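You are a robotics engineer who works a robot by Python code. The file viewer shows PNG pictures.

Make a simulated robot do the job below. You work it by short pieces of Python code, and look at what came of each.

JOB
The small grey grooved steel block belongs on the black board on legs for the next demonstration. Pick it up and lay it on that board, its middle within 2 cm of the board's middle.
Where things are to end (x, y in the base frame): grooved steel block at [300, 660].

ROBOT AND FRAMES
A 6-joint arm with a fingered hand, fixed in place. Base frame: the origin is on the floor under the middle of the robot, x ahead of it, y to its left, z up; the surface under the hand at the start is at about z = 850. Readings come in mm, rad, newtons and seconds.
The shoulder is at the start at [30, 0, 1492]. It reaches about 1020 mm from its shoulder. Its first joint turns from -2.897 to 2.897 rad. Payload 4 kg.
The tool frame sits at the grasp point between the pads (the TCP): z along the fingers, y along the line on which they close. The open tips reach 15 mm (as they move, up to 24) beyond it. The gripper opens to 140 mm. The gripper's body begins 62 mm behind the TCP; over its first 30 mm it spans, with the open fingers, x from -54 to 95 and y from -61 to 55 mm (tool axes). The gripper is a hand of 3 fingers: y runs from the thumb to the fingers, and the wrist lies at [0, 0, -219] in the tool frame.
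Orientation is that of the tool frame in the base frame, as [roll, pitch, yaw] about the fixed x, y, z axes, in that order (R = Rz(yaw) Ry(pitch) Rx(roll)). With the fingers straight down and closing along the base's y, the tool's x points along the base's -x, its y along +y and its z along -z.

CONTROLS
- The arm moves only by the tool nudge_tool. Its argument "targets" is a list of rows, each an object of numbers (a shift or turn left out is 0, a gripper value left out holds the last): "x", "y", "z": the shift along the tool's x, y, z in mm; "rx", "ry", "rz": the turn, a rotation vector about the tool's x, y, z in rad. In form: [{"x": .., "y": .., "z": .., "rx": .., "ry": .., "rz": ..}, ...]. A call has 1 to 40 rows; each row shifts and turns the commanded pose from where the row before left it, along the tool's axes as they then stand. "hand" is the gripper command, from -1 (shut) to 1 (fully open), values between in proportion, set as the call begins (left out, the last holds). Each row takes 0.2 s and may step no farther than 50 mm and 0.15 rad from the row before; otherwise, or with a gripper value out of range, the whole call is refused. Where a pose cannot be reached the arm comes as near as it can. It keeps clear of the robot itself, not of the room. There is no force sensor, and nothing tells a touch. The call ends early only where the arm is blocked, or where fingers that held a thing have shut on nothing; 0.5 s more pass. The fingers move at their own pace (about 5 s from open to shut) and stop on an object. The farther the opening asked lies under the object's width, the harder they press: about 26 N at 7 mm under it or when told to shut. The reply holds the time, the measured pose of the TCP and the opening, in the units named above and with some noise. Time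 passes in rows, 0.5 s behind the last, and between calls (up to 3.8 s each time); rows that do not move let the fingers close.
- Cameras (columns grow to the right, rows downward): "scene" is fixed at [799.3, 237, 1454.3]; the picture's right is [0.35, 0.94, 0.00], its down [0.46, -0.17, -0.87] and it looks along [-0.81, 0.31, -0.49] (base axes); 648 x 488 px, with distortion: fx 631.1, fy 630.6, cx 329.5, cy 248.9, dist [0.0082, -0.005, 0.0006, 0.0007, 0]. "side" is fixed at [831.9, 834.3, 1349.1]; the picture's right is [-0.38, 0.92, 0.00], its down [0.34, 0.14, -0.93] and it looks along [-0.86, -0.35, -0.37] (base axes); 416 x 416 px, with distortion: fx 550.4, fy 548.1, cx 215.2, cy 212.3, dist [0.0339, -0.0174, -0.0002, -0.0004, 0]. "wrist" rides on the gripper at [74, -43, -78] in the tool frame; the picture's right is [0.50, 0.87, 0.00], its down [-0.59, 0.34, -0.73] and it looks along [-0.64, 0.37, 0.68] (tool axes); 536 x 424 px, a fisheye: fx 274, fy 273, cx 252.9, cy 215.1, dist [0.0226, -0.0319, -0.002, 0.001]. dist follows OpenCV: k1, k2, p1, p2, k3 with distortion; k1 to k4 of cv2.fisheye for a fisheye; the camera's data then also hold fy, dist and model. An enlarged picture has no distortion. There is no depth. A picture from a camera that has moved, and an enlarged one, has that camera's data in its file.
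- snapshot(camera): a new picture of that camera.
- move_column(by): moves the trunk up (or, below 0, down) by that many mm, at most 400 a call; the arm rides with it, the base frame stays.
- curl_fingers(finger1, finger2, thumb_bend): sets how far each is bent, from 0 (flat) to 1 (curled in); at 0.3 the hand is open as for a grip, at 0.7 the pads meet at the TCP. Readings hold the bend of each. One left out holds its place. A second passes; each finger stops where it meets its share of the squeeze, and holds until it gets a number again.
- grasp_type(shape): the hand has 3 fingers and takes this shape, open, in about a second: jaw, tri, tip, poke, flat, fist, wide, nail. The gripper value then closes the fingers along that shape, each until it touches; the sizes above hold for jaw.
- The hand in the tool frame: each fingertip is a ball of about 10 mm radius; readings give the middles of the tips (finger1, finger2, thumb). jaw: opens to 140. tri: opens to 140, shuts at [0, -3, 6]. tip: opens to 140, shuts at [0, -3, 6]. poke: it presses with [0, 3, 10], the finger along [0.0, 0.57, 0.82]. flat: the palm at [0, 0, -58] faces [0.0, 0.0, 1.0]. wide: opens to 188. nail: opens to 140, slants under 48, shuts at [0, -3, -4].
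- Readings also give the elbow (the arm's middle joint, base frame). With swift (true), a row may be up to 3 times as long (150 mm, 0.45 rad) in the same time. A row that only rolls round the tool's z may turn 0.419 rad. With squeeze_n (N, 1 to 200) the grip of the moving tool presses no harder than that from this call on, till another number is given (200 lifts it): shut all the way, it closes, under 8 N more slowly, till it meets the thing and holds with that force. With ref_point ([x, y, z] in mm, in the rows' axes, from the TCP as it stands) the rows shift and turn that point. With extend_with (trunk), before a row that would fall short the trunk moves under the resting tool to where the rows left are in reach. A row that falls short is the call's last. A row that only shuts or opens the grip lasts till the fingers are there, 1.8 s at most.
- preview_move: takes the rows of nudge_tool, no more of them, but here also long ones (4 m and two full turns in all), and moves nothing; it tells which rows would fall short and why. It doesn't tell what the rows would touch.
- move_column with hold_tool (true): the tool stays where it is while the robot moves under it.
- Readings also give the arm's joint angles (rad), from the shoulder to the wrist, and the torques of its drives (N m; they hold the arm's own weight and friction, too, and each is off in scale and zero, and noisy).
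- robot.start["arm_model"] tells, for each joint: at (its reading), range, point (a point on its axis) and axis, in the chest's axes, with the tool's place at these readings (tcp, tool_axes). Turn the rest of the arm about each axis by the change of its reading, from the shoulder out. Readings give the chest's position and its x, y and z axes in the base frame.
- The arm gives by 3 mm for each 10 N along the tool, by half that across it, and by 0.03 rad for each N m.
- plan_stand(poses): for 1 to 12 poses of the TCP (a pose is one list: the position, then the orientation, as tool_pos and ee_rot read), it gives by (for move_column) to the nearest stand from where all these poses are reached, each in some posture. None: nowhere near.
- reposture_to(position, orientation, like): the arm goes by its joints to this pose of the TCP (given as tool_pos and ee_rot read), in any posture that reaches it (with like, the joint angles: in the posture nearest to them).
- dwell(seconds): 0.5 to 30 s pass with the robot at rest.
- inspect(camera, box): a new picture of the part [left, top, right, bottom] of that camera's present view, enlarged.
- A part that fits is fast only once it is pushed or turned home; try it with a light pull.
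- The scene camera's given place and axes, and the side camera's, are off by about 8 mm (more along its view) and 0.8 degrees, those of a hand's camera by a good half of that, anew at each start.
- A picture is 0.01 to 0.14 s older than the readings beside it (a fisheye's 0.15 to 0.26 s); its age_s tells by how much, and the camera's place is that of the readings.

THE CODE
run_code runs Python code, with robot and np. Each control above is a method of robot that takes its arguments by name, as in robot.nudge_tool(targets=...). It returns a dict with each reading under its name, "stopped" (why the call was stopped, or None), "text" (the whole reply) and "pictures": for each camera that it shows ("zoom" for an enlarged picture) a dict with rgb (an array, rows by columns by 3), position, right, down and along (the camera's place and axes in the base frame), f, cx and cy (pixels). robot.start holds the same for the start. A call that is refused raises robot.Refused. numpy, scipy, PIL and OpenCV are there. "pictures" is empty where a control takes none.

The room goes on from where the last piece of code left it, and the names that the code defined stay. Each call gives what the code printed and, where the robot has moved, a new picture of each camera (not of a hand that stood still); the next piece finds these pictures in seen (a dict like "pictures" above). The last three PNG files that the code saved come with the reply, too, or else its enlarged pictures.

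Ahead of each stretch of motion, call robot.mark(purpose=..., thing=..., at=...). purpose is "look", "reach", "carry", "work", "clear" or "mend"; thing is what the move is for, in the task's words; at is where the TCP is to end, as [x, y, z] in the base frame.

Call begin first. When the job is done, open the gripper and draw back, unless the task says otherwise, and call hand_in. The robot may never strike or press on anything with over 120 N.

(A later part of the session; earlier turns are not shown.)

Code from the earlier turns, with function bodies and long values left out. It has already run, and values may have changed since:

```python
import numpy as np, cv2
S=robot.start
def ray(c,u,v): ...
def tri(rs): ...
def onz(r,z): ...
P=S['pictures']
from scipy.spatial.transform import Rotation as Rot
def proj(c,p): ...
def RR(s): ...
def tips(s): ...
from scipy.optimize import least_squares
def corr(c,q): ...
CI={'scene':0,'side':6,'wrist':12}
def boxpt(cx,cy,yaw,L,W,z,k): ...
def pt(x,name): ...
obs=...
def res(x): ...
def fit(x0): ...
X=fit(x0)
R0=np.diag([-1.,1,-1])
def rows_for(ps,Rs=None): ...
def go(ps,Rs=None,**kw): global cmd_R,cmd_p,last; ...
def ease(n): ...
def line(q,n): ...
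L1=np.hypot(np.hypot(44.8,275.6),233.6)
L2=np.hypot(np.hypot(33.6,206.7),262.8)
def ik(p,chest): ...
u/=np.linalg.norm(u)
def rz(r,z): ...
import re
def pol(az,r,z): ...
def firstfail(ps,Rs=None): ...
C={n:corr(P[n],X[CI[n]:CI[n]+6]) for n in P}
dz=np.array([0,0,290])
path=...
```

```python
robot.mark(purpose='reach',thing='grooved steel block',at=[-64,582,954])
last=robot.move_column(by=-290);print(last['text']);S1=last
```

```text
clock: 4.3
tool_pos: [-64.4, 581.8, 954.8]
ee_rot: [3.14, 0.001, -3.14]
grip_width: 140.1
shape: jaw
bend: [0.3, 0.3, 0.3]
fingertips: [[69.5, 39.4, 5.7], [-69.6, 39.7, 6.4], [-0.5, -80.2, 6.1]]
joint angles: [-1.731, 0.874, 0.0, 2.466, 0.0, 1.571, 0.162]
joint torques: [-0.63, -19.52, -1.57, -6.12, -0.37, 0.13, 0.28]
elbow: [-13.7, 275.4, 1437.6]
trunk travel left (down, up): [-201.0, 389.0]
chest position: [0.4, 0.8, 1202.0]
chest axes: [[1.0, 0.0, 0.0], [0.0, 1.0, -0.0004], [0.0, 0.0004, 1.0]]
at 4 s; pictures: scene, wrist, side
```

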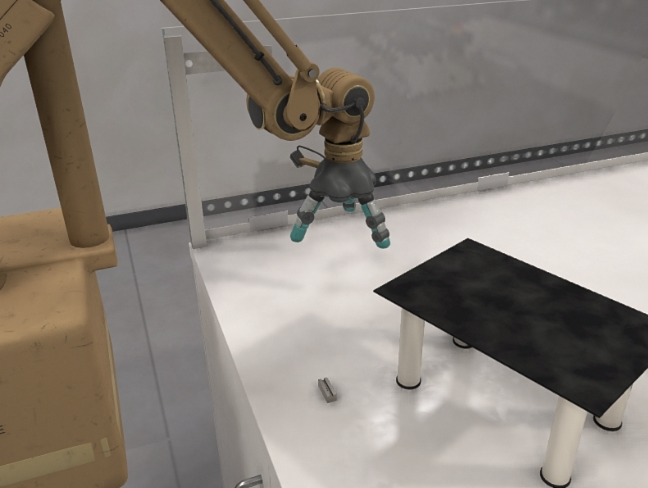

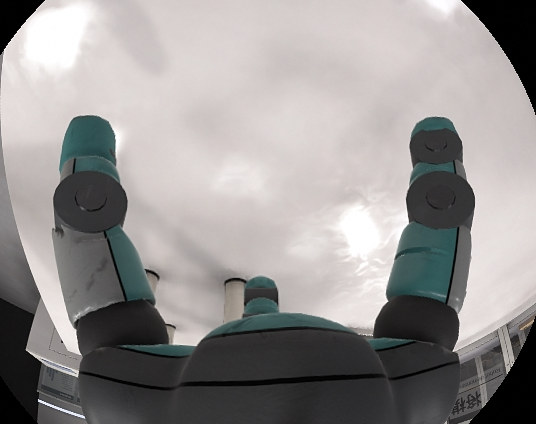

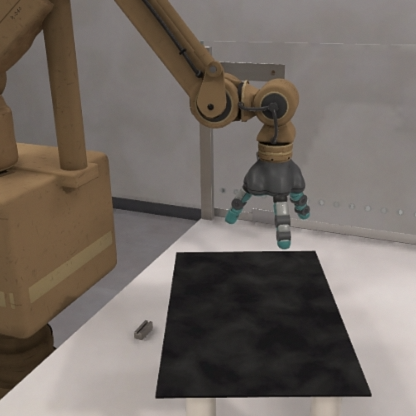

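```python
k1=robot.inspect(camera='scene',box=[270,160,410,265])['pictures']['zoom']
k2=robot.inspect(camera='side',box=[215,150,325,260])['pictures']['zoom']
k3=robot.inspect(camera='side',box=[175,60,335,220])['pictures']['zoom']
def cc_(c,n): return corr(c,X[CI[n]:CI[n]+6])
for t in tips(S1): print(t,proj(cc_(k1,'scene'),t),proj(cc_(k2,'side'),t))
for h in (60,100,120,140,160,180,219):
    p=np.array(S1['tool_pos'])+[0,0,h];print(h,proj(cc_(k3,'side'),p),proj(cc_(k3,'side'),p+[0,57,0]))
```

```text
[-134.   621.1  949.1] [363.1 220.6] [332.  246.2]
[  5.1 621.6 948.5] [516.9 388.2] [258.6 357.7]
[-63.8 501.6 948.6] [124.  359.3] [ 61.7 265.2]
60 [256.4 342.5] [338.4 352.6]
100 [258.2 286.7] [341.5 295.7]
120 [259.  258.1] [343.  266.6]
140 [259.9 229. ] [344.6 237. ]
160 [260.8 199.5] [346.2 206.9]
180 [261.8 169.5] [347.9 176.3]
219 [263.6 109.7] [351.2 115.2]
at 4 s; pictures: 091_zoom.png, 092_zoom.png, 093_zoom.png
```

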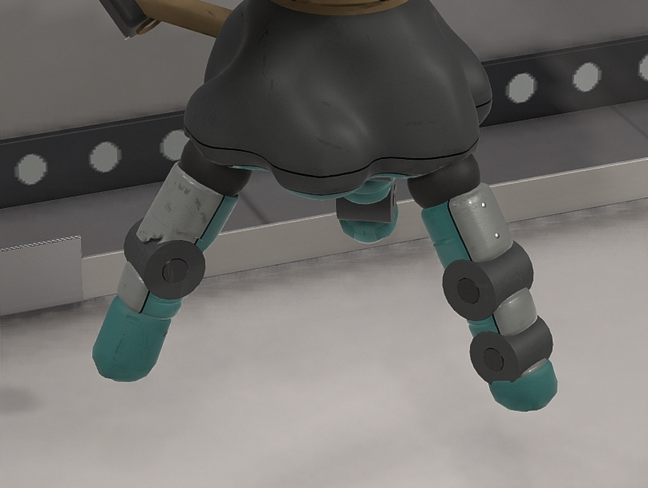

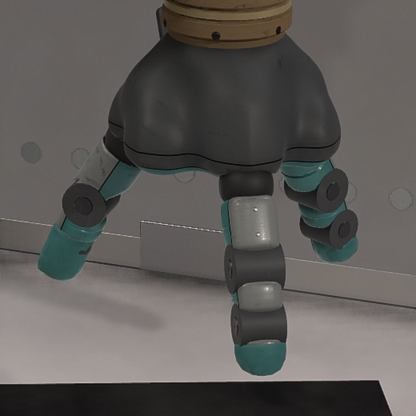

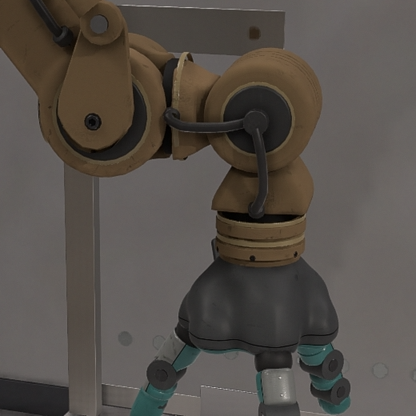

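```python
cmd_p=np.array(S1['tool_pos'],float);cmd_R=RR(S1)
from math import comb
def bez(cp,ts):
    cp=np.array(cp,float);n=len(cp)-1
    return [sum(comb(n,i)*t**i*(1-t)**(n-i)*cp[i] for i in range(n+1)) for t in ts]
def board_clear(p):
    cx,cy,yaw,L,W,z=X[25:31];d=np.array(p[:2])-[cx,cy]
    q=np.abs([d[0]*np.cos(yaw)+d[1]*np.sin(yaw),-d[0]*np.sin(yaw)+d[1]*np.cos(yaw)])-[L/2,W/2]
    dh=np.linalg.norm(np.maximum(q,0))
    hs=np.arange(-25,260,3.);rad=np.interp(hs,[-25,-5,20,85,100,112,175,200,260],[35,48,57,57,46,35,37,48,48])
    return float(np.min(np.hypot(np.maximum(dh-rad,0),np.maximum(np.abs(p[2]+hs-(z-2))-2,0))))
ps=bez([cmd_p,[60,470,888],[190,457,893]],ease(16))
print([round(board_clear(p)) for p in ps])
ff=firstfail(ps,[R0]*16);print(ff)
if ff[0] is None and min(board_clear(p) for p in ps)>14:
    robot.mark(purpose='reach',thing='grooved steel block',at=[190,457,893])
    S2=go(ps,[R0]*16,hand=-0.3)
```

```text
[162, 158, 151, 141, 129, 114, 98, 81, 63, 47, 35, 26, 21, 19, 18, 17]
(None, 'every row is in reach')
clock: 8.0
tool_pos: [192.5, 457.2, 891.6]
ee_rot: [3.14, 0.001, -3.14]
grip_width: 50.4
shape: jaw
bend: [0.57, 0.56, 0.56]
fingertips: [[30.3, 16.6, 4.0], [-29.6, 16.1, 5.0], [-0.1, -35.7, 5.2]]
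joint angles: [-1.232, 0.888, 0.0, 2.838, 0.0, 1.571, -0.339]
joint torques: [-0.39, -17.7, -1.4, -3.67, -0.31, -0.07, 0.11]
elbow: [123.2, 266.9, 1432.4]
joints allow a turn about the tool's z of: [3.316, -2.618]
trunk travel left (down, up): [-201.0, 389.0]
chest position: [0.6, 0.8, 1202.0]
chest axes: [[1.0, 0.0, -0.0001], [0.0, 1.0, -0.0003], [0.0001, 0.0003, 1.0]]
at 8 s; pictures: scene, wrist, side
```

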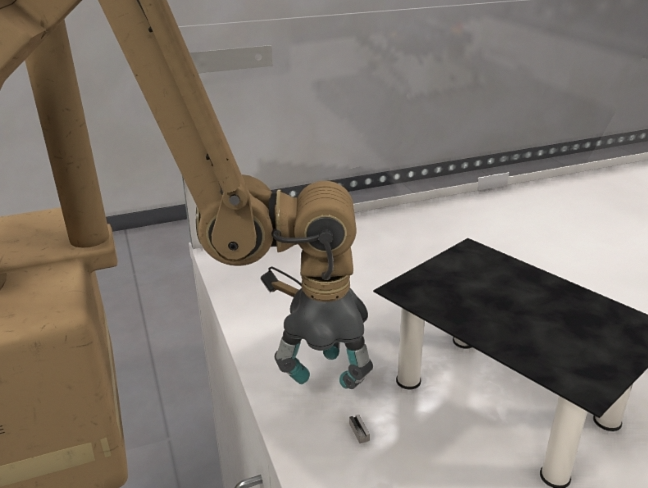

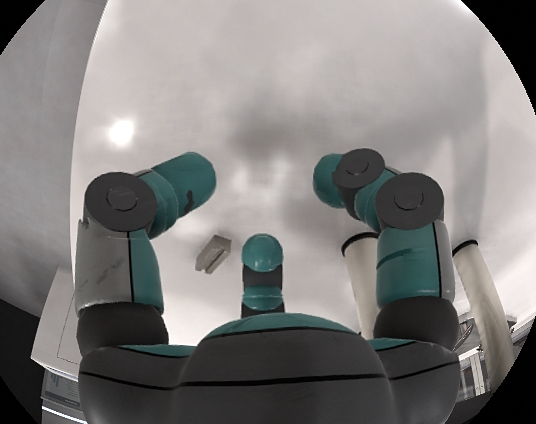

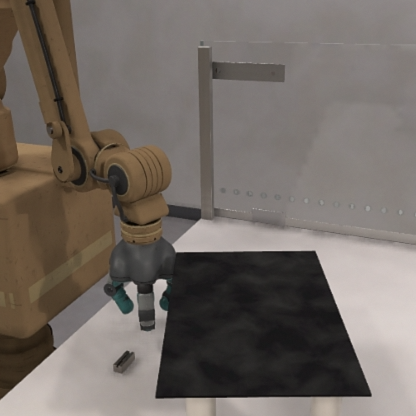

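```python
m1=robot.inspect(camera='scene',box=[329,398,389,458]);m2=robot.inspect(camera='side',box=[99,337,149,387]);m3=robot.inspect(camera='wrist',box=[178,218,248,288])
print(m3['text'])
S2b=m3
m1,m2,m3=[m['pictures']['zoom'] for m in (m1,m2,m3)]
```

```text
7.26 times; it has an f, cx and cy of its own
at 8 s; pictures: 097_zoom.png, 098_zoom.png, 099_zoom.png
```

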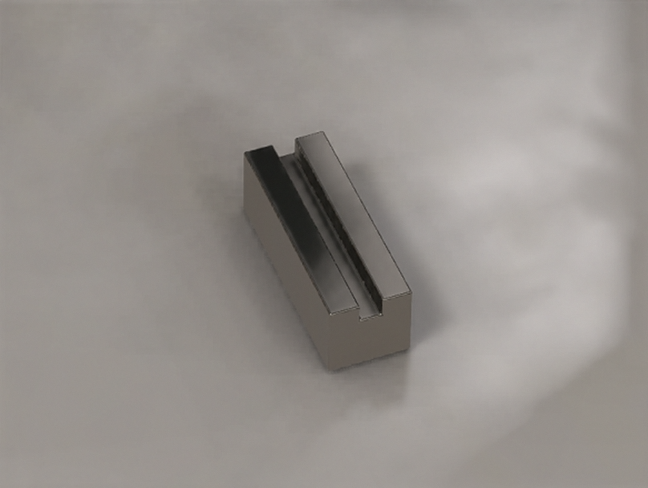

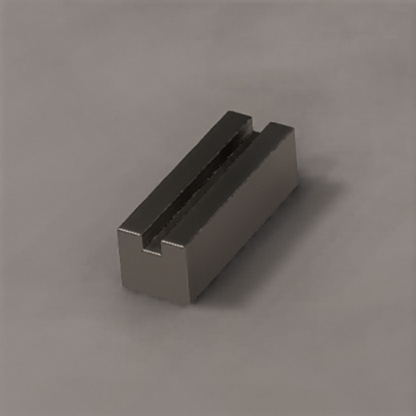

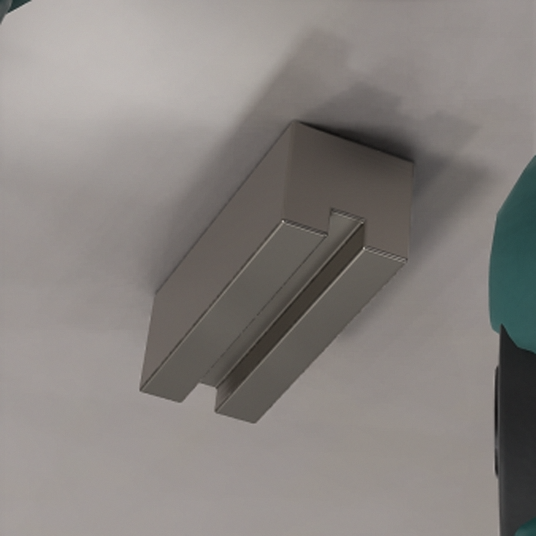

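```python
_pt=pt
def pt(x,name):
    if isinstance(name,str) and name[0] in 'tu':
        return boxpt(*x[31:34],*x[21:23],x[24]+(x[23] if name[0]=='t' else 0),name[1:])
    return _pt(x,name)
for k,p in {'t--':(244,152),'t-+':(323,131),'t++':(412,292),'t+-':(329,314),'u+-':(333,372),'u++':(411,349)}.items(): obs.append(('scene',m1,k,p,.35))
for k,p in {'t--':(229,111),'t-+':(294,127),'t++':(185,246),'t+-':(117,229),'u+-':(122,288),'u++':(190,305),'u-+':(298,183)}.items(): obs.append(('side',m2,k,p,.35))
for k,p in {'t--':(283,219),'t-+':(408,260),'t++':(255,424),'t+-':(138,390),'u--':(294,119),'u-+':(415,161),'u+-':(155,293)}.items(): obs.append(('wrist',m3,k,p,.35))
for t,p,q in zip(tips(S1),[(368,215),(523,381),(127,351)],[(336,243),(260,354),(61,260)]):
    obs+=[('scene',k1,t,p,1.5),('side',k2,t,q,1.5)]
X=fit(np.r_[X[:31],280,460,0]);print(X[31:].tolist())
n1=robot.inspect(camera='scene',box=[265,320,385,410])['pictures']['zoom']
n2=robot.inspect(camera='side',box=[95,260,185,350])['pictures']['zoom']
n3=robot.inspect(camera='wrist',box=[150,100,380,330])['pictures']['zoom']
for t in tips(S2): print(t,proj(cc_(n1,'scene'),t),proj(cc_(n2,'side'),t),proj(cc_(n3,'wrist'),t))
print(m3['position'],seen['wrist']['position'],S2['pictures'].get('wrist',{}).get('position'))
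```

```text
cost 22.83342315296821 65
[[ 1.573  7.012  1.96  -0.008 -0.007  0.004]
 [ 5.675  0.688  2.597 -0.006 -0.003  0.011]
 [-5.881  0.194 -1.972 -0.005  0.003  0.001]]
block [200.071 455.135   0.005  35.385  13.064  11.9   852.058] [0.962 0.676 0.005 0.192 0.126 0.164 0.798]
board [ 301.222  665.707    0.392  297.995  196.805 1004.143] [1.126 0.957 0.003 1.013 0.665 0.747]
[279.55727322336554, 468.34534130732953, -0.011677765883765422]
[162.2 473.8 887.6] [351.4 177. ] [321.2 202.7] [409.1 191.2]
[222.1 473.4 886.7] [437.2 329.6] [235.4 296.2] [248.7 341. ]
[192.7 421.5 886.3] [194.6 305.6] [143.5 220.5] [ 99.5 188.5]
[117.4 415.4 969.9] [117.4 415.4 969.9] None
at 8 s; pictures: 100_zoom.png, 101_zoom.png, 102_zoom.png
```

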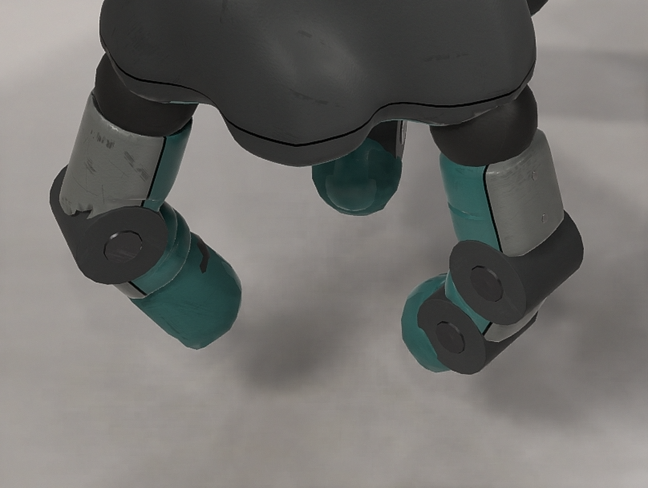

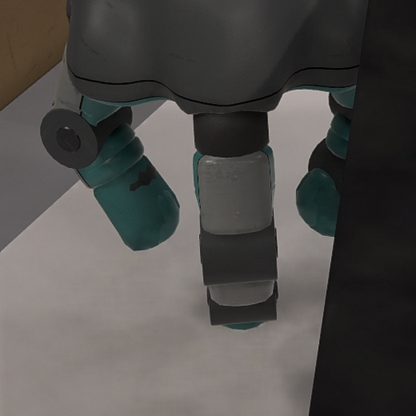

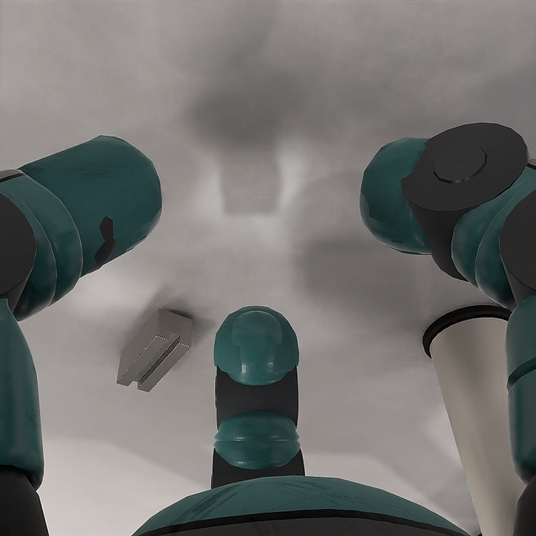

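```python
Rg=Rot.from_euler('z',X[33]).as_matrix()@R0
G=np.array([X[31]-0.8,X[32]+5.0,873.])
ps=bez([cmd_p,[G[0]-25,G[1],897],[G[0],G[1],897],G],ease(9))
print([round(board_clear(p)) for p in ps]);ff=firstfail(ps,[Rg]*9);print(ff)
if ff[0] is None:
    robot.mark(purpose='reach',thing='grooved steel block',at=G.tolist())
    S3=go(ps,[Rg]*9,hand=-0.4)
    q1=robot.inspect(camera='scene',box=[309,385,409,460])['pictures']['zoom']
    q2=robot.inspect(camera='side',box=[84,312,164,392])['pictures']['zoom']
    q3=robot.inspect(camera='wrist',box=[195,125,325,255])['pictures']['zoom']
    for k in ('t--','t-+','t++','t+-','u--','u-+','u+-'): print(k,proj(cc_(q1,'scene'),pt(X,k)),proj(cc_(q2,'side'),pt(X,k)),proj(cc_(q3,'wrist'),pt(X,k)))
    for t in tips(S3): print(t,proj(cc_(q1,'scene'),t),proj(cc_(q2,'side'),t),proj(cc_(q3,'wrist'),t))
```

```text
[15, 12, 13, 17, 22, 27, 31, 35, 35]
(None, 'every row is in reach')
clock: 10.2
tool_pos: [278.7, 473.7, 871.9]
ee_rot: [-3.141, 0.0, 3.129]
grip_width: 43.7
shape: jaw
bend: [0.58, 0.58, 0.57]
fingertips: [[26.6, 15.8, 4.7], [-26.9, 15.4, 4.9], [-0.1, -32.0, 3.9]]
joint angles: [-1.086, 0.995, 0.0, 2.749, 0.0, 1.571, -0.471]
joint torques: [-1.08, -19.35, -1.57, -4.51, -0.41, 0.08, 0.22]
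elbow: [172.1, 270.2, 1400.9]
joints allow a turn about the tool's z of: [3.491, -2.443]
trunk travel left (down, up): [-201.0, 389.0]
chest position: [0.7, 0.7, 1202.0]
chest axes: [[1.0, 0.0, -0.0001], [0.0, 1.0, -0.0002], [0.0001, 0.0002, 1.0]]
t-- [260.6 207.1] [221.  199.1] [276.5 186.7]
t-+ [322.8 190.2] [261.6 209.8] [381.3 236. ]
t++ [393.6 318.2] [193.4 284.7] [218.8 421.5]
t+- [329.4 336.4] [151.6 273.1] [126.  387.5]
u-- [260.1 251.5] [224.  234.4] [273.6 119.3]
u-+ [321.8 234.5] [264.4 245.3] [371.6 168. ]
u+- [328.3 381.4] [155.2 309.4] [132.3 319.5]
[252.3 489.8 867.2] [372.8 125.9] [324.5 192.3] [555.1 247.2]
[305.8 488.8 867. ] [481.  318.2] [222.  306.7] [280.  506.4]
[278.4 441.7 868. ] [194.3 279.3] [125.1 204.5] [ 23.8 247.2]
at 10 s; pictures: scene, wrist, side, 105_zoom.png, 106_zoom.png, 107_zoom.png
```

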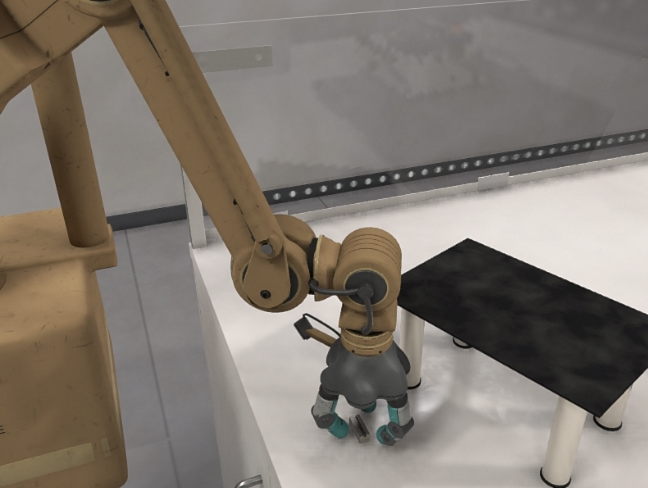

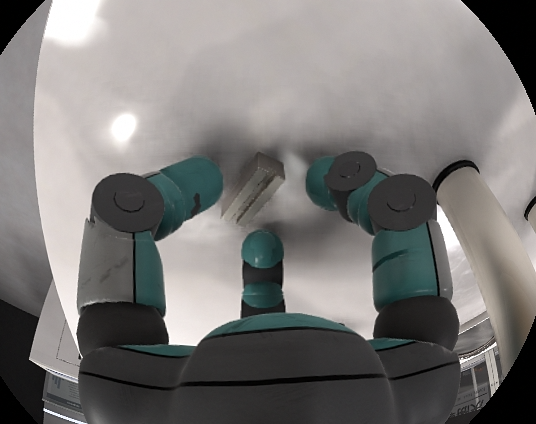

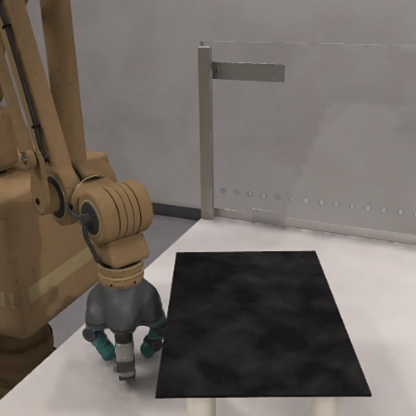

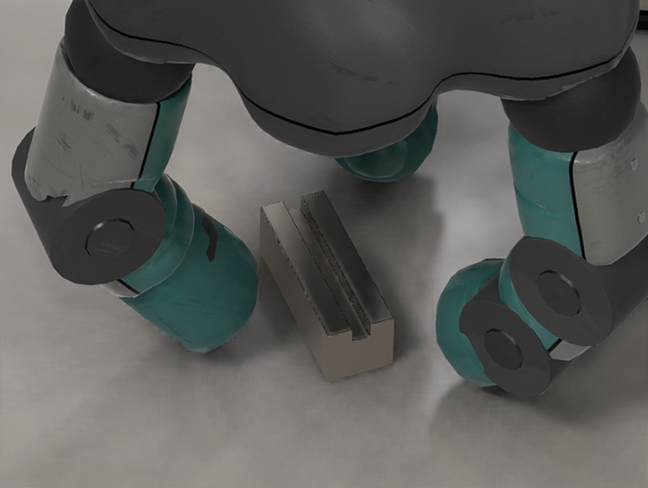

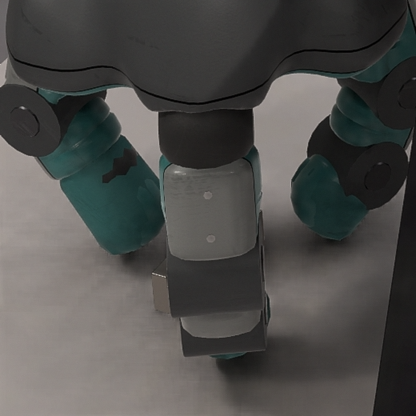

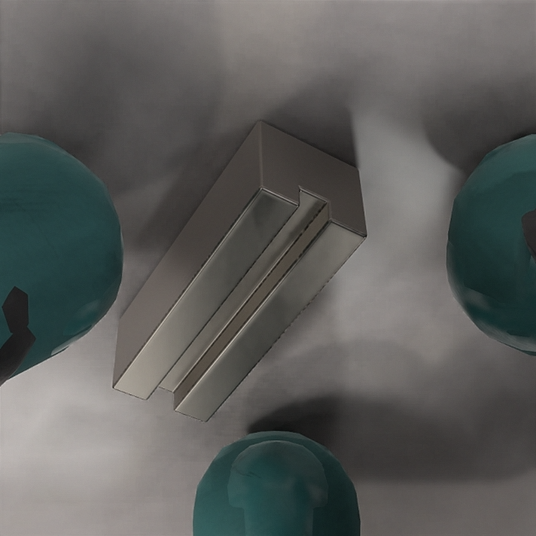

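```python
G2=G+[0.3,-0.4,-6.0]
robot.mark(purpose='reach',thing='grooved steel block',at=G2.tolist())
S4=go(line(G2,2))
S5=go([G2],hand=-1,squeeze_n=10)
q1=robot.inspect(camera='scene',box=[309,385,409,460])['pictures']['zoom']
q2=robot.inspect(camera='side',box=[84,312,164,392])['pictures']['zoom']
q3=robot.inspect(camera='wrist',box=[185,115,335,265])['pictures']['zoom']
```

```text
clock: 11.0
tool_pos: [278.2, 471.5, 867.5]
ee_rot: [-3.138, 0.0, 3.126]
grip_width: 43.3
shape: jaw
bend: [0.58, 0.58, 0.58]
fingertips: [[26.6, 15.8, 4.7], [-26.9, 15.4, 4.9], [0.1, -31.3, 5.3]]
joint angles: [-1.086, 1.004, 0.0, 2.756, -0.002, 1.574, -0.471]
joint torques: [-1.49, -17.62, -1.23, -5.22, -0.25, -0.21, 0.11]
elbow: [172.4, 269.3, 1398.0]
joints allow a turn about the tool's z of: [3.491, -2.443]
trunk travel left (down, up): [-201.0, 389.0]
chest position: [0.5, 0.4, 1202.0]
chest axes: [[1.0, 0.0, 0.0], [0.0, 1.0, 0.0], [0.0, 0.0, 1.0]]
clock: 13.5
tool_pos: [280.2, 471.2, 868.6]
ee_rot: [3.138, 0.005, 3.127]
grip_width: 19.4
shape: jaw
bend: [0.7, 0.69, 0.64]
fingertips: [[11.2, 7.0, 5.6], [-12.0, 7.0, 7.9], [0.0, -21.9, 5.5]]
joint angles: [-1.086, 0.998, 0.0, 2.756, -0.003, 1.566, -0.471]
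joint torques: [-0.91, -15.62, -1.24, -2.58, -0.08, 1.15, 0.05]
elbow: [170.7, 268.9, 1400.1]
joints allow a turn about the tool's z of: [3.491, -2.443]
trunk travel left (down, up): [-201.0, 389.0]
chest position: [0.5, 0.4, 1202.0]
chest axes: [[1.0, 0.0, 0.0], [0.0, 1.0, 0.0], [0.0, 0.0, 1.0]]
at 13 s; pictures: scene, wrist, side, 111_zoom.png, 112_zoom.png, 113_zoom.png
```

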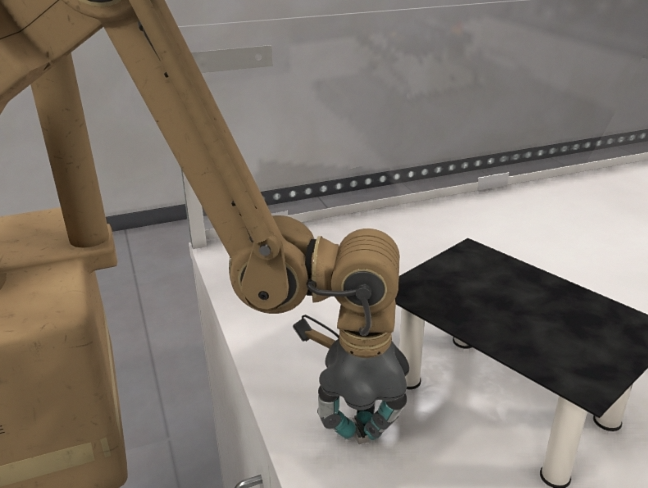

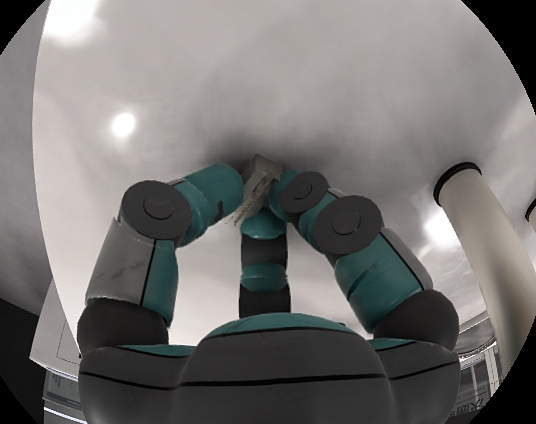

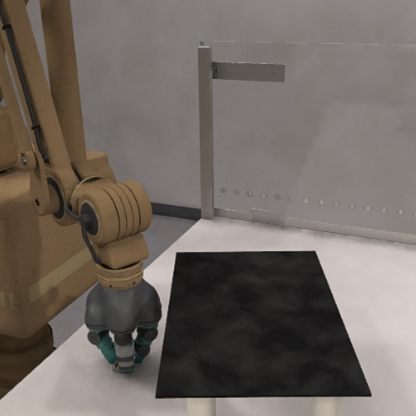

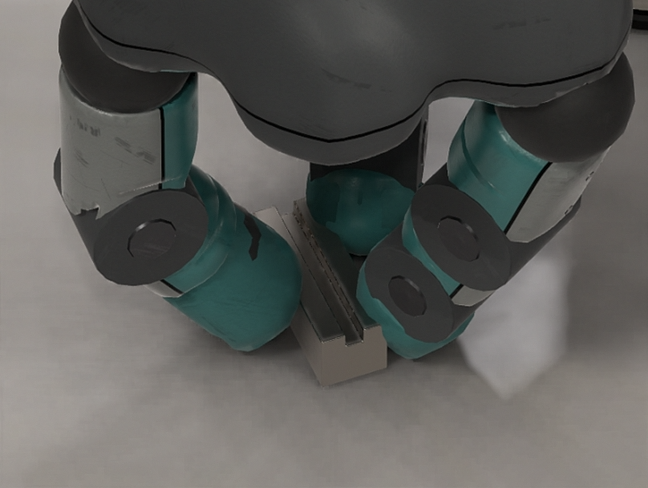

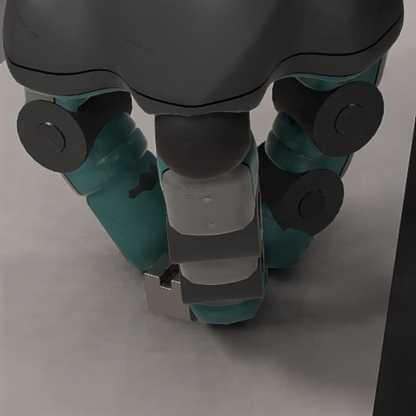

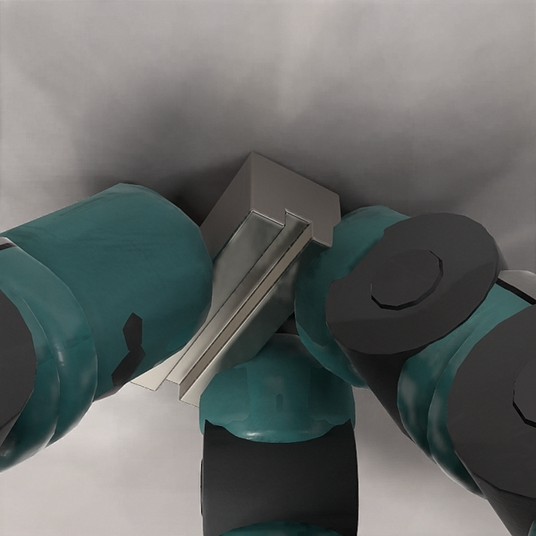

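```python
U=G2+[0,-3,36]
robot.mark(purpose='carry',thing='grooved steel block',at=U.tolist())
S6=go([G2+[0,0,4],G2+[0,0,11],G2+[0,-.5,19],G2+[0,-1.5,28],U])
q1=robot.inspect(camera='scene',box=[309,365,409,440])['pictures']['zoom']
q2=robot.inspect(camera='side',box=[80,292,160,372])['pictures']['zoom']
q3=robot.inspect(camera='wrist',box=[185,115,335,265])['pictures']['zoom']
```

```text
clock: 14.9
tool_pos: [280.2, 469.3, 901.4]
ee_rot: [-3.14, 0.001, 3.128]
grip_width: 19.7
shape: jaw
bend: [0.73, 0.73, 0.63]
fingertips: [[9.5, 5.5, 3.5], [-8.2, 4.4, 4.4], [-0.1, -16.9, 2.4]]
joint angles: [-1.082, 0.913, 0.0, 2.702, 0.0, 1.571, -0.475]
joint torques: [-0.24, -19.25, -1.37, -5.52, -0.34, 0.09, 0.17]
elbow: [163.6, 252.9, 1424.7]
joints allow a turn about the tool's z of: [3.491, -2.443]
trunk travel left (down, up): [-201.0, 389.0]
chest position: [0.7, 0.7, 1202.0]
chest axes: [[1.0, 0.0, -0.0002], [0.0, 1.0, -0.0003], [0.0002, 0.0003, 1.0]]
at 15 s; pictures: scene, wrist, side, 116_zoom.png, 117_zoom.png, 118_zoom.png
```

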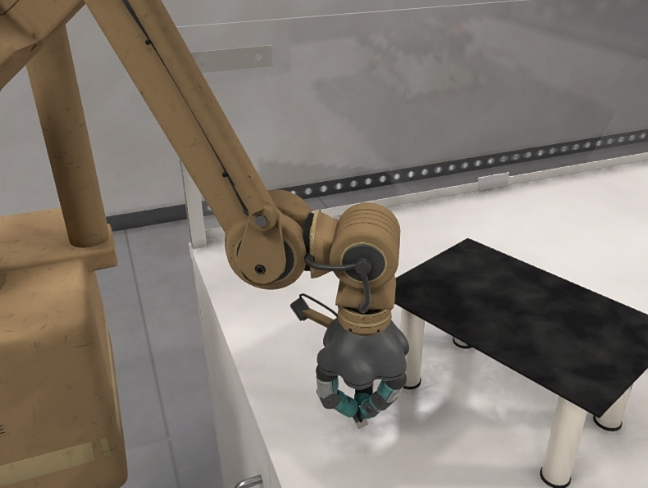

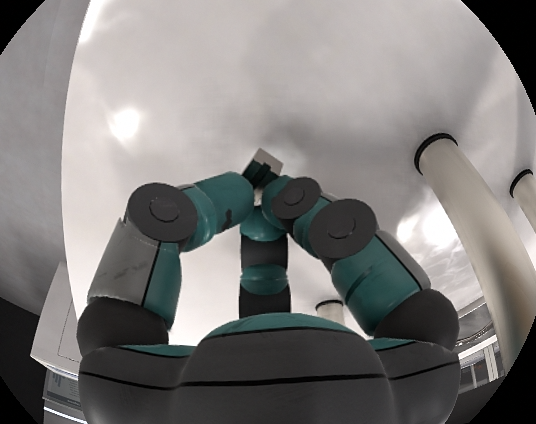

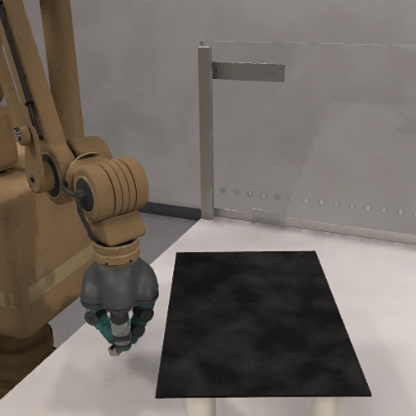

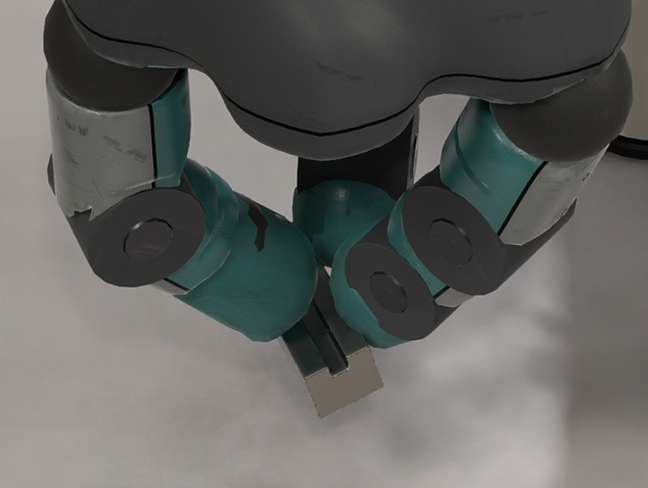

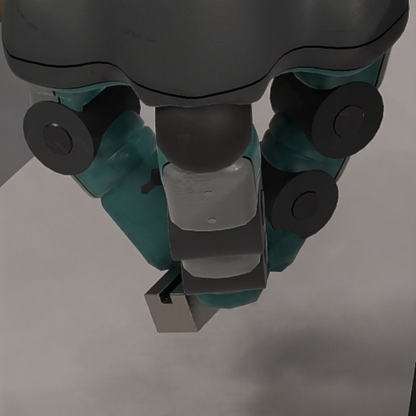

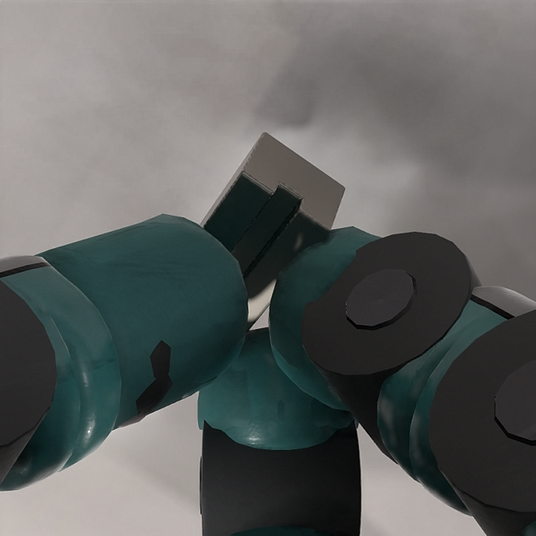

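```python
def local(k):
    L,W,H=X[21:24]
    return np.array([(1 if k[1]=='+' else -1)*L/2,(1 if k[2]=='+' else -1)*W/2,H/2 if k[0]=='t' else -H/2])
def fitblock(ob,p0):
    def r(y):
        R=Rot.from_rotvec(y[3:]).as_matrix();out=[]
        for n,cm,dd in ob:
            for k,p in dd.items():
                o,d=ray(cc_(cm,n),*p);out+=list(np.cross(y[:3]+R@local(k)-o,d))
        return out
    s=least_squares(r,np.r_[p0,0,0,0]);print('centre',s.x[:3],'rot deg',np.degrees(s.x[3:]),'rms',np.sqrt(np.mean(s.fun**2)).round(2));return s.x
Y=fitblock([('scene',q1,{'t+-':(304,379),'t++':(368,347),'u+-':(320,418),'u++':(383,386)}),('side',q2,{'t+-':(144,293),'u+-':(157,332),'u++':(197,332)}),('wrist',q3,{'t--':(242,171),'u--':(264,131),'u-+':(346,189),'t-+':(329,230)})],[280,465,885])
Rb=Rot.from_rotvec(Y[3:]).as_matrix()
print('tips in block frame',(tips(S6)-Y[:3])@Rb)
d=robot.dwell(seconds=1.0);print(d['text'])
r1=robot.inspect(camera='scene',box=[309,365,409,440])['pictures']['zoom']
r3=robot.inspect(camera='wrist',box=[185,115,335,265])['pictures']['zoom']
```

```text
centre [281.  463.2 886.6] rot deg [16.5  1.4  0.9] rms 0.21
tips in block frame [[-10.2  14.6   7.2]
 [  7.4  12.8   7.2]
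 [ -1.4  -6.8  15. ]]
clock: 15.9
tool_pos: [280.1, 469.4, 901.2]
ee_rot: [-3.14, 0.001, 3.128]
grip_width: 19.2
shape: jaw
bend: [0.73, 0.73, 0.64]
fingertips: [[9.5, 5.5, 3.5], [-8.2, 4.4, 4.4], [-0.2, -16.1, 2.5]]
joint angles: [-1.082, 0.913, 0.0, 2.702, 0.0, 1.571, -0.475]
joint torques: [-0.95, -18.79, -2.18, -4.99, -0.34, 0.18, 0.11]
elbow: [163.6, 252.9, 1424.7]
trunk travel left (down, up): [-201.0, 389.0]
chest position: [0.7, 0.8, 1202.0]
chest axes: [[1.0, 0.0, -0.0002], [0.0, 1.0, -0.0003], [0.0002, 0.0003, 1.0]]
at 16 s; pictures: scene, wrist, side, 121_zoom.png, 122_zoom.png
```

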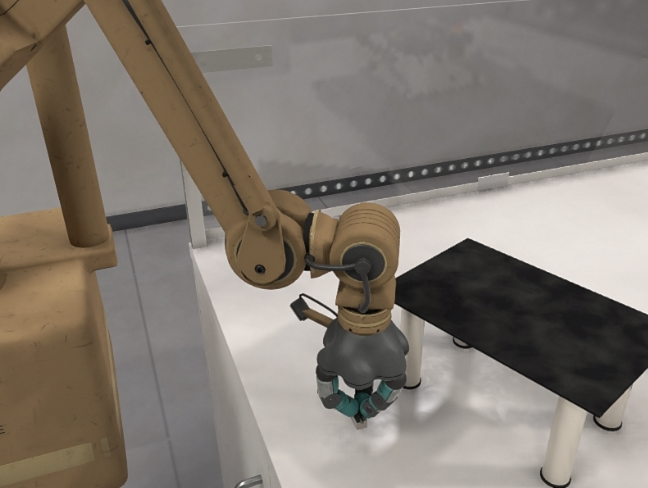

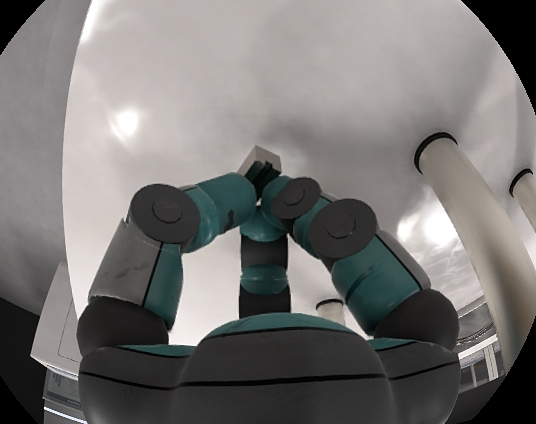

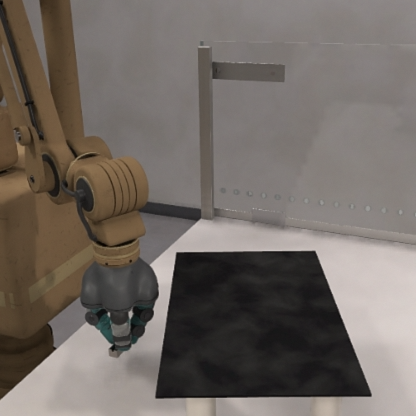

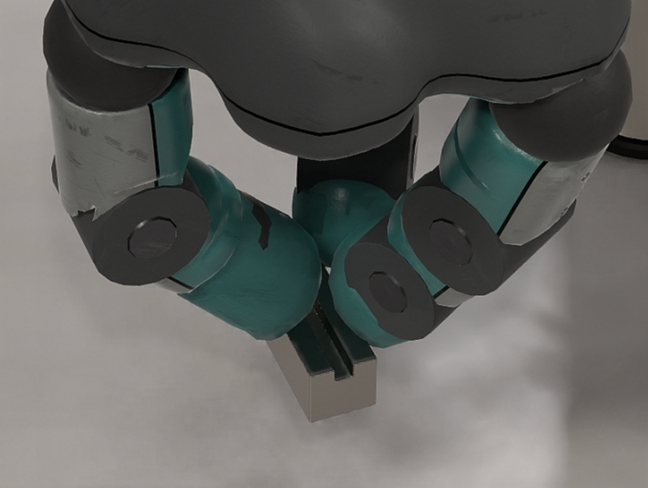

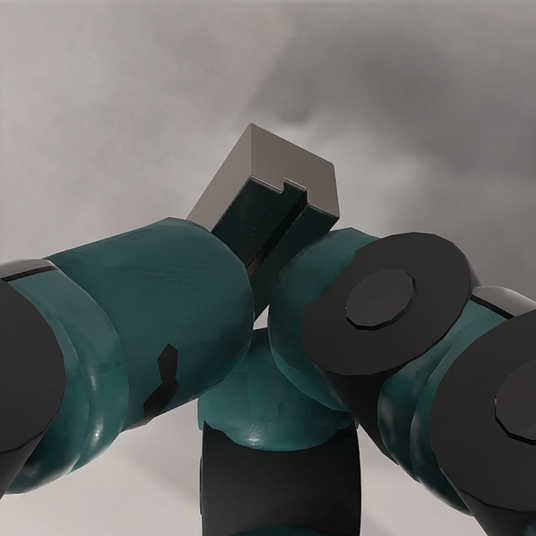

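```python
Y=fitblock([('scene',r1,{'t+-':(310,375),'t++':(377,359),'u+-':(310,423),'u++':(376,404)}),('wrist',r3,{'t--':(251,176),'u--':(251,122),'u-+':(333,164),'t-+':(340,217)})],[280,465,885])
Rb=Rot.from_rotvec(Y[3:]).as_matrix()
print('tips in block frame',(tips(d)-Y[:3])@Rb)
gap=Y[2]-X[23]/2-X[24];print(gap)
D=cmd_p+[0,0,-(gap-0.5)]
robot.mark(purpose='mend',thing='grooved steel block',at=D.tolist())
S7=go(line(D,4))
q1=robot.inspect(camera='scene',box=[309,385,409,460])['pictures']['zoom']
q2=robot.inspect(camera='side',box=[84,312,164,392])['pictures']['zoom']
q3=robot.inspect(camera='wrist',box=[185,115,335,265])['pictures']['zoom']
```

```text
centre [281.5 463.  884.4] rot deg [ 0.1 -1.2  0.2] rms 0.12
tips in block frame [[-10.5  12.1  13.5]
 [  7.2  10.7  12.3]
 [ -1.1  -9.7  14.4]]
26.355594898031995
clock: 17.1
tool_pos: [278.7, 467.4, 874.9]
ee_rot: [3.141, 0.001, 3.128]
grip_width: 19.2
shape: jaw
bend: [0.73, 0.73, 0.64]
fingertips: [[9.5, 5.5, 3.5], [-8.2, 4.4, 4.4], [-0.2, -16.1, 2.5]]
joint angles: [-1.082, 0.977, 0.0, 2.751, 0.0, 1.571, -0.475]
joint torques: [-0.72, -19.65, -1.25, -5.66, -0.43, 0.19, 0.19]
elbow: [173.8, 268.7, 1406.5]
joints allow a turn about the tool's z of: [3.491, -2.443]
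trunk travel left (down, up): [-201.0, 389.0]
chest position: [0.7, 0.7, 1202.0]
chest axes: [[1.0, 0.0, -0.0001], [0.0, 1.0, -0.0002], [0.0001, 0.0002, 1.0]]
at 17 s; pictures: scene, wrist, side, 125_zoom.png, 126_zoom.png, 127_zoom.png
```

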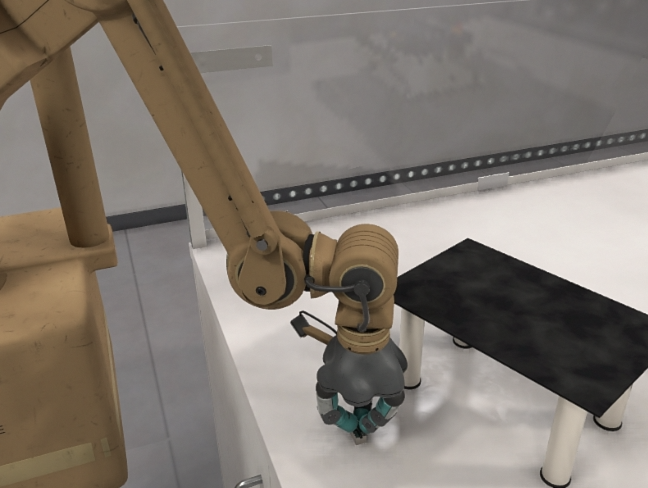

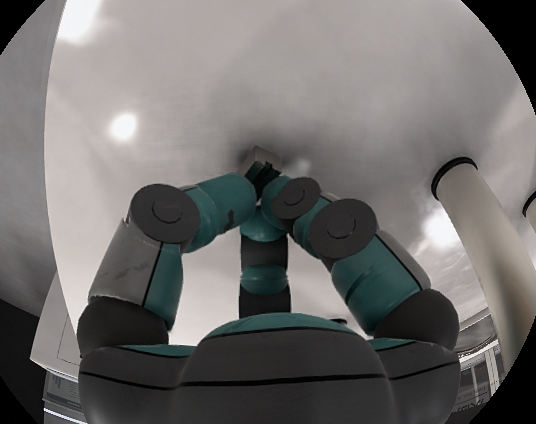

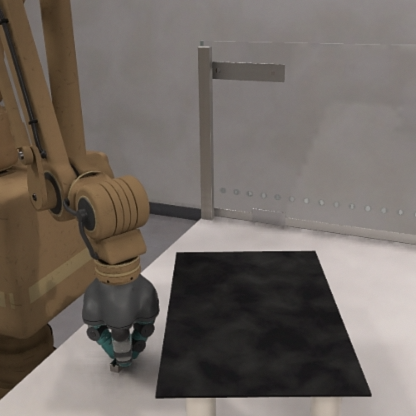

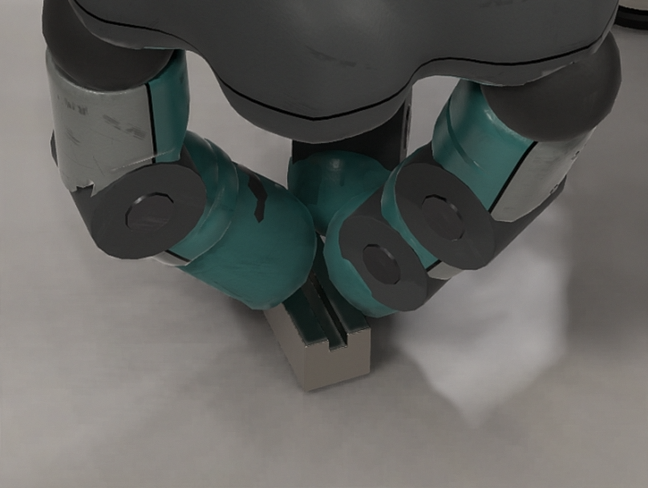

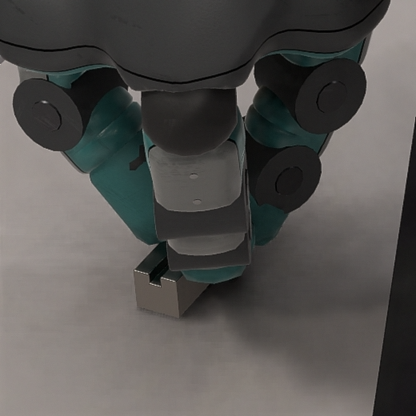

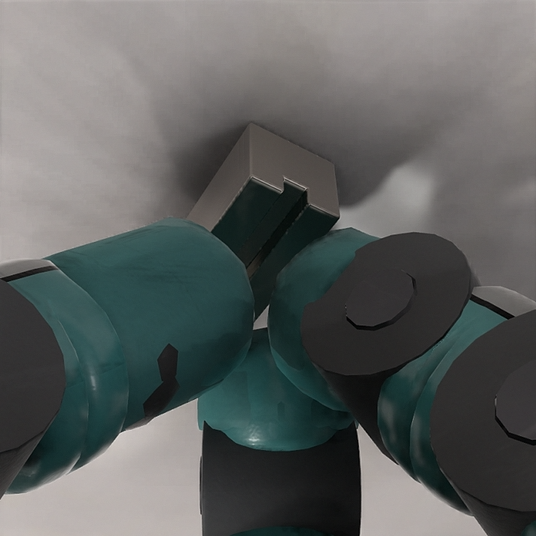

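```python
robot.mark(purpose='mend',thing='grooved steel block',at=(cmd_p+[0,0,4]).tolist())
S8=go([cmd_p,cmd_p+[0,0,1],cmd_p+[0,0,4]],hand=-0.45)
g=robot.grasp_type(shape='nail');print(g['text'])
q1=robot.inspect(camera='scene',box=[309,385,409,460])['pictures']['zoom']
q2=robot.inspect(camera='side',box=[84,312,164,392])['pictures']['zoom']
q3=robot.inspect(camera='wrist',box=[185,115,335,265])['pictures']['zoom']
```

```text
clock: 18.8
tool_pos: [280.2, 469.3, 877.8]
ee_rot: [-3.14, 0.001, 3.128]
grip_width: 38.0
shape: jaw
bend: [0.59, 0.59, 0.59]
fingertips: [[24.7, 15.0, 4.9], [-25.2, 14.5, 5.8], [0.1, -30.2, 6.2]]
joint angles: [-1.082, 0.97, 0.0, 2.742, 0.0, 1.571, -0.475]
joint torques: [-1.21, -19.44, -1.99, -4.49, -0.48, 0.09, 0.09]
elbow: [170.8, 263.3, 1408.9]
joints allow a turn about the tool's z of: [3.491, -2.443]
trunk travel left (down, up): [-201.0, 389.0]
chest position: [0.7, 0.8, 1202.0]
chest axes: [[1.0, 0.0, -0.0002], [0.0, 1.0, -0.0004], [0.0002, 0.0004, 1.0]]
clock: 19.7
tool_pos: [280.2, 469.3, 878.2]
ee_rot: [-3.14, 0.001, 3.128]
grip_width: 139.5
shape: nail
bend: [0.31, 0.3, 0.3]
fingertips: [[66.9, 39.5, 6.9], [-67.4, 39.0, 7.5], [-0.2, -78.7, 5.9]]
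joint angles: [-1.082, 0.969, 0.0, 2.742, 0.0, 1.571, -0.475]
joint torques: [-0.75, -19.38, -1.79, -4.7, -0.4, 0.05, 0.17]
elbow: [170.8, 263.3, 1408.9]
trunk travel left (down, up): [-201.0, 389.0]
chest position: [0.7, 0.8, 1202.0]
chest axes: [[1.0, 0.0, -0.0002], [0.0, 1.0, -0.0003], [0.0002, 0.0003, 1.0]]
at 20 s; pictures: scene, wrist, side, 131_zoom.png, 132_zoom.png, 133_zoom.png
```

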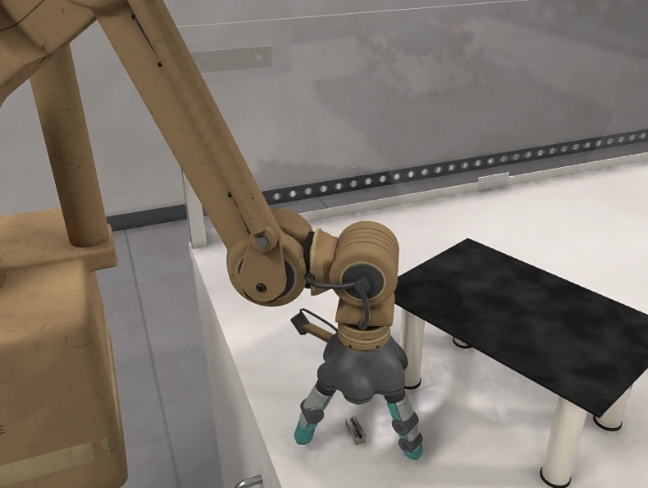

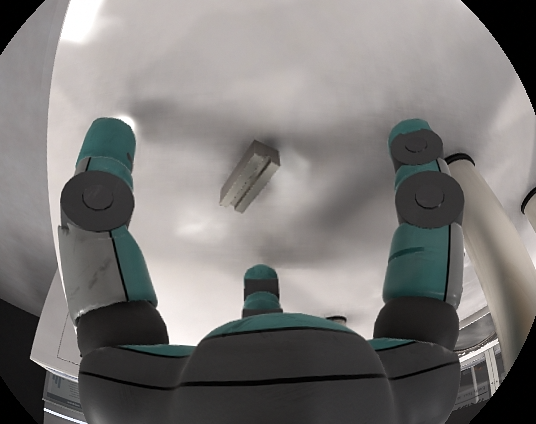

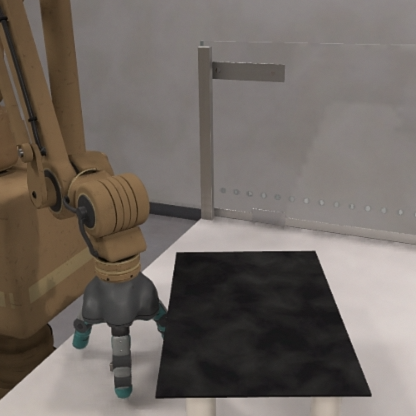

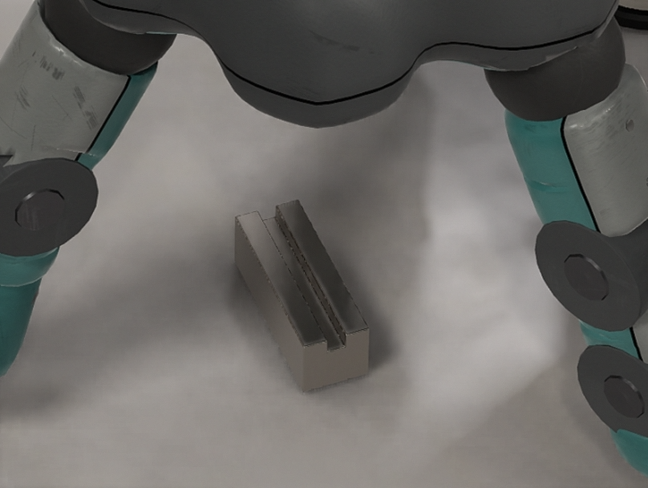

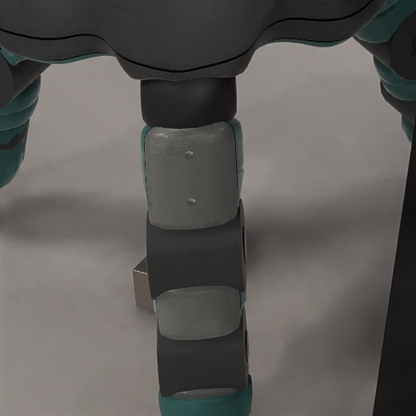

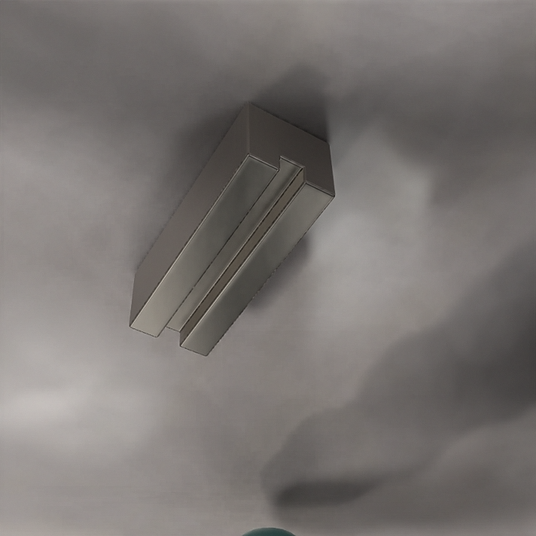

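```python
Y=fitblock([('scene',q1,{'t--':(235,216),'t-+':(298,199),'t+-':(304,345),'t++':(369,328),'u+-':(305,391),'u++':(367,373)}),('wrist',q3,{'t--':(249,154),'u--':(249,100),'u-+':(329,142),'t-+':(336,196),'t++':(207,356),'t+-':(129,326)})],[280,462,858])
G=np.array([Y[0]-0.3,Y[1]+5.5,871.])
Rg=Rot.from_euler('z',Y[5]).as_matrix()@R0
robot.mark(purpose='mend',thing='grooved steel block',at=G.tolist())
p0=cmd_p.copy()
ps=[p0+(G-p0)*np.array([s,s,s**4]) for s in ease(17)]
S9=go(ps,[Rg]*17,hand=-0.45,squeeze_n=5)
def look(sb=[309,385,409,460],db=[84,312,164,392],wb=[185,115,335,265]):
    return [robot.inspect(camera=n,box=b_)['pictures']['zoom'] for n,b_ in (('scene',sb),('side',db),('wrist',wb))]
q1,q2,q3=look()
print(tips(S9)-Y[:3])
```

```text
centre [281.7 461.6 859.6] rot deg [-0.2  0.1  0.2] rms 0.39
clock: 23.3
tool_pos: [282.1, 467.3, 868.2]
ee_rot: [-3.14, 0.002, 3.141]
grip_width: 39.7
shape: nail
bend: [0.71, 0.7, 0.52]
fingertips: [[25.0, 14.5, -4.3], [-24.5, 15.1, -4.8], [0.0, -29.7, -5.1]]
joint angles: [-1.077, 0.993, 0.0, 2.761, 0.0, 1.573, -0.494]
joint torques: [-0.89, -19.62, -1.28, -4.49, -0.5, -0.07, 0.19]
elbow: [176.1, 265.5, 1400.1]
joints allow a turn about the tool's z of: [3.491, -2.443]
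trunk travel left (down, up): [-201.0, 389.0]
chest position: [0.7, 0.8, 1202.0]
chest axes: [[1.0, 0.0, -0.0002], [0.0, 1.0, -0.0003], [0.0002, 0.0003, 1.0]]
[[-24.6  20.2  12.9]
 [ 24.9  20.8  13.5]
 [  0.4 -24.   13.8]]
at 23 s; pictures: scene, wrist, side, 136_zoom.png, 137_zoom.png, 138_zoom.png
```

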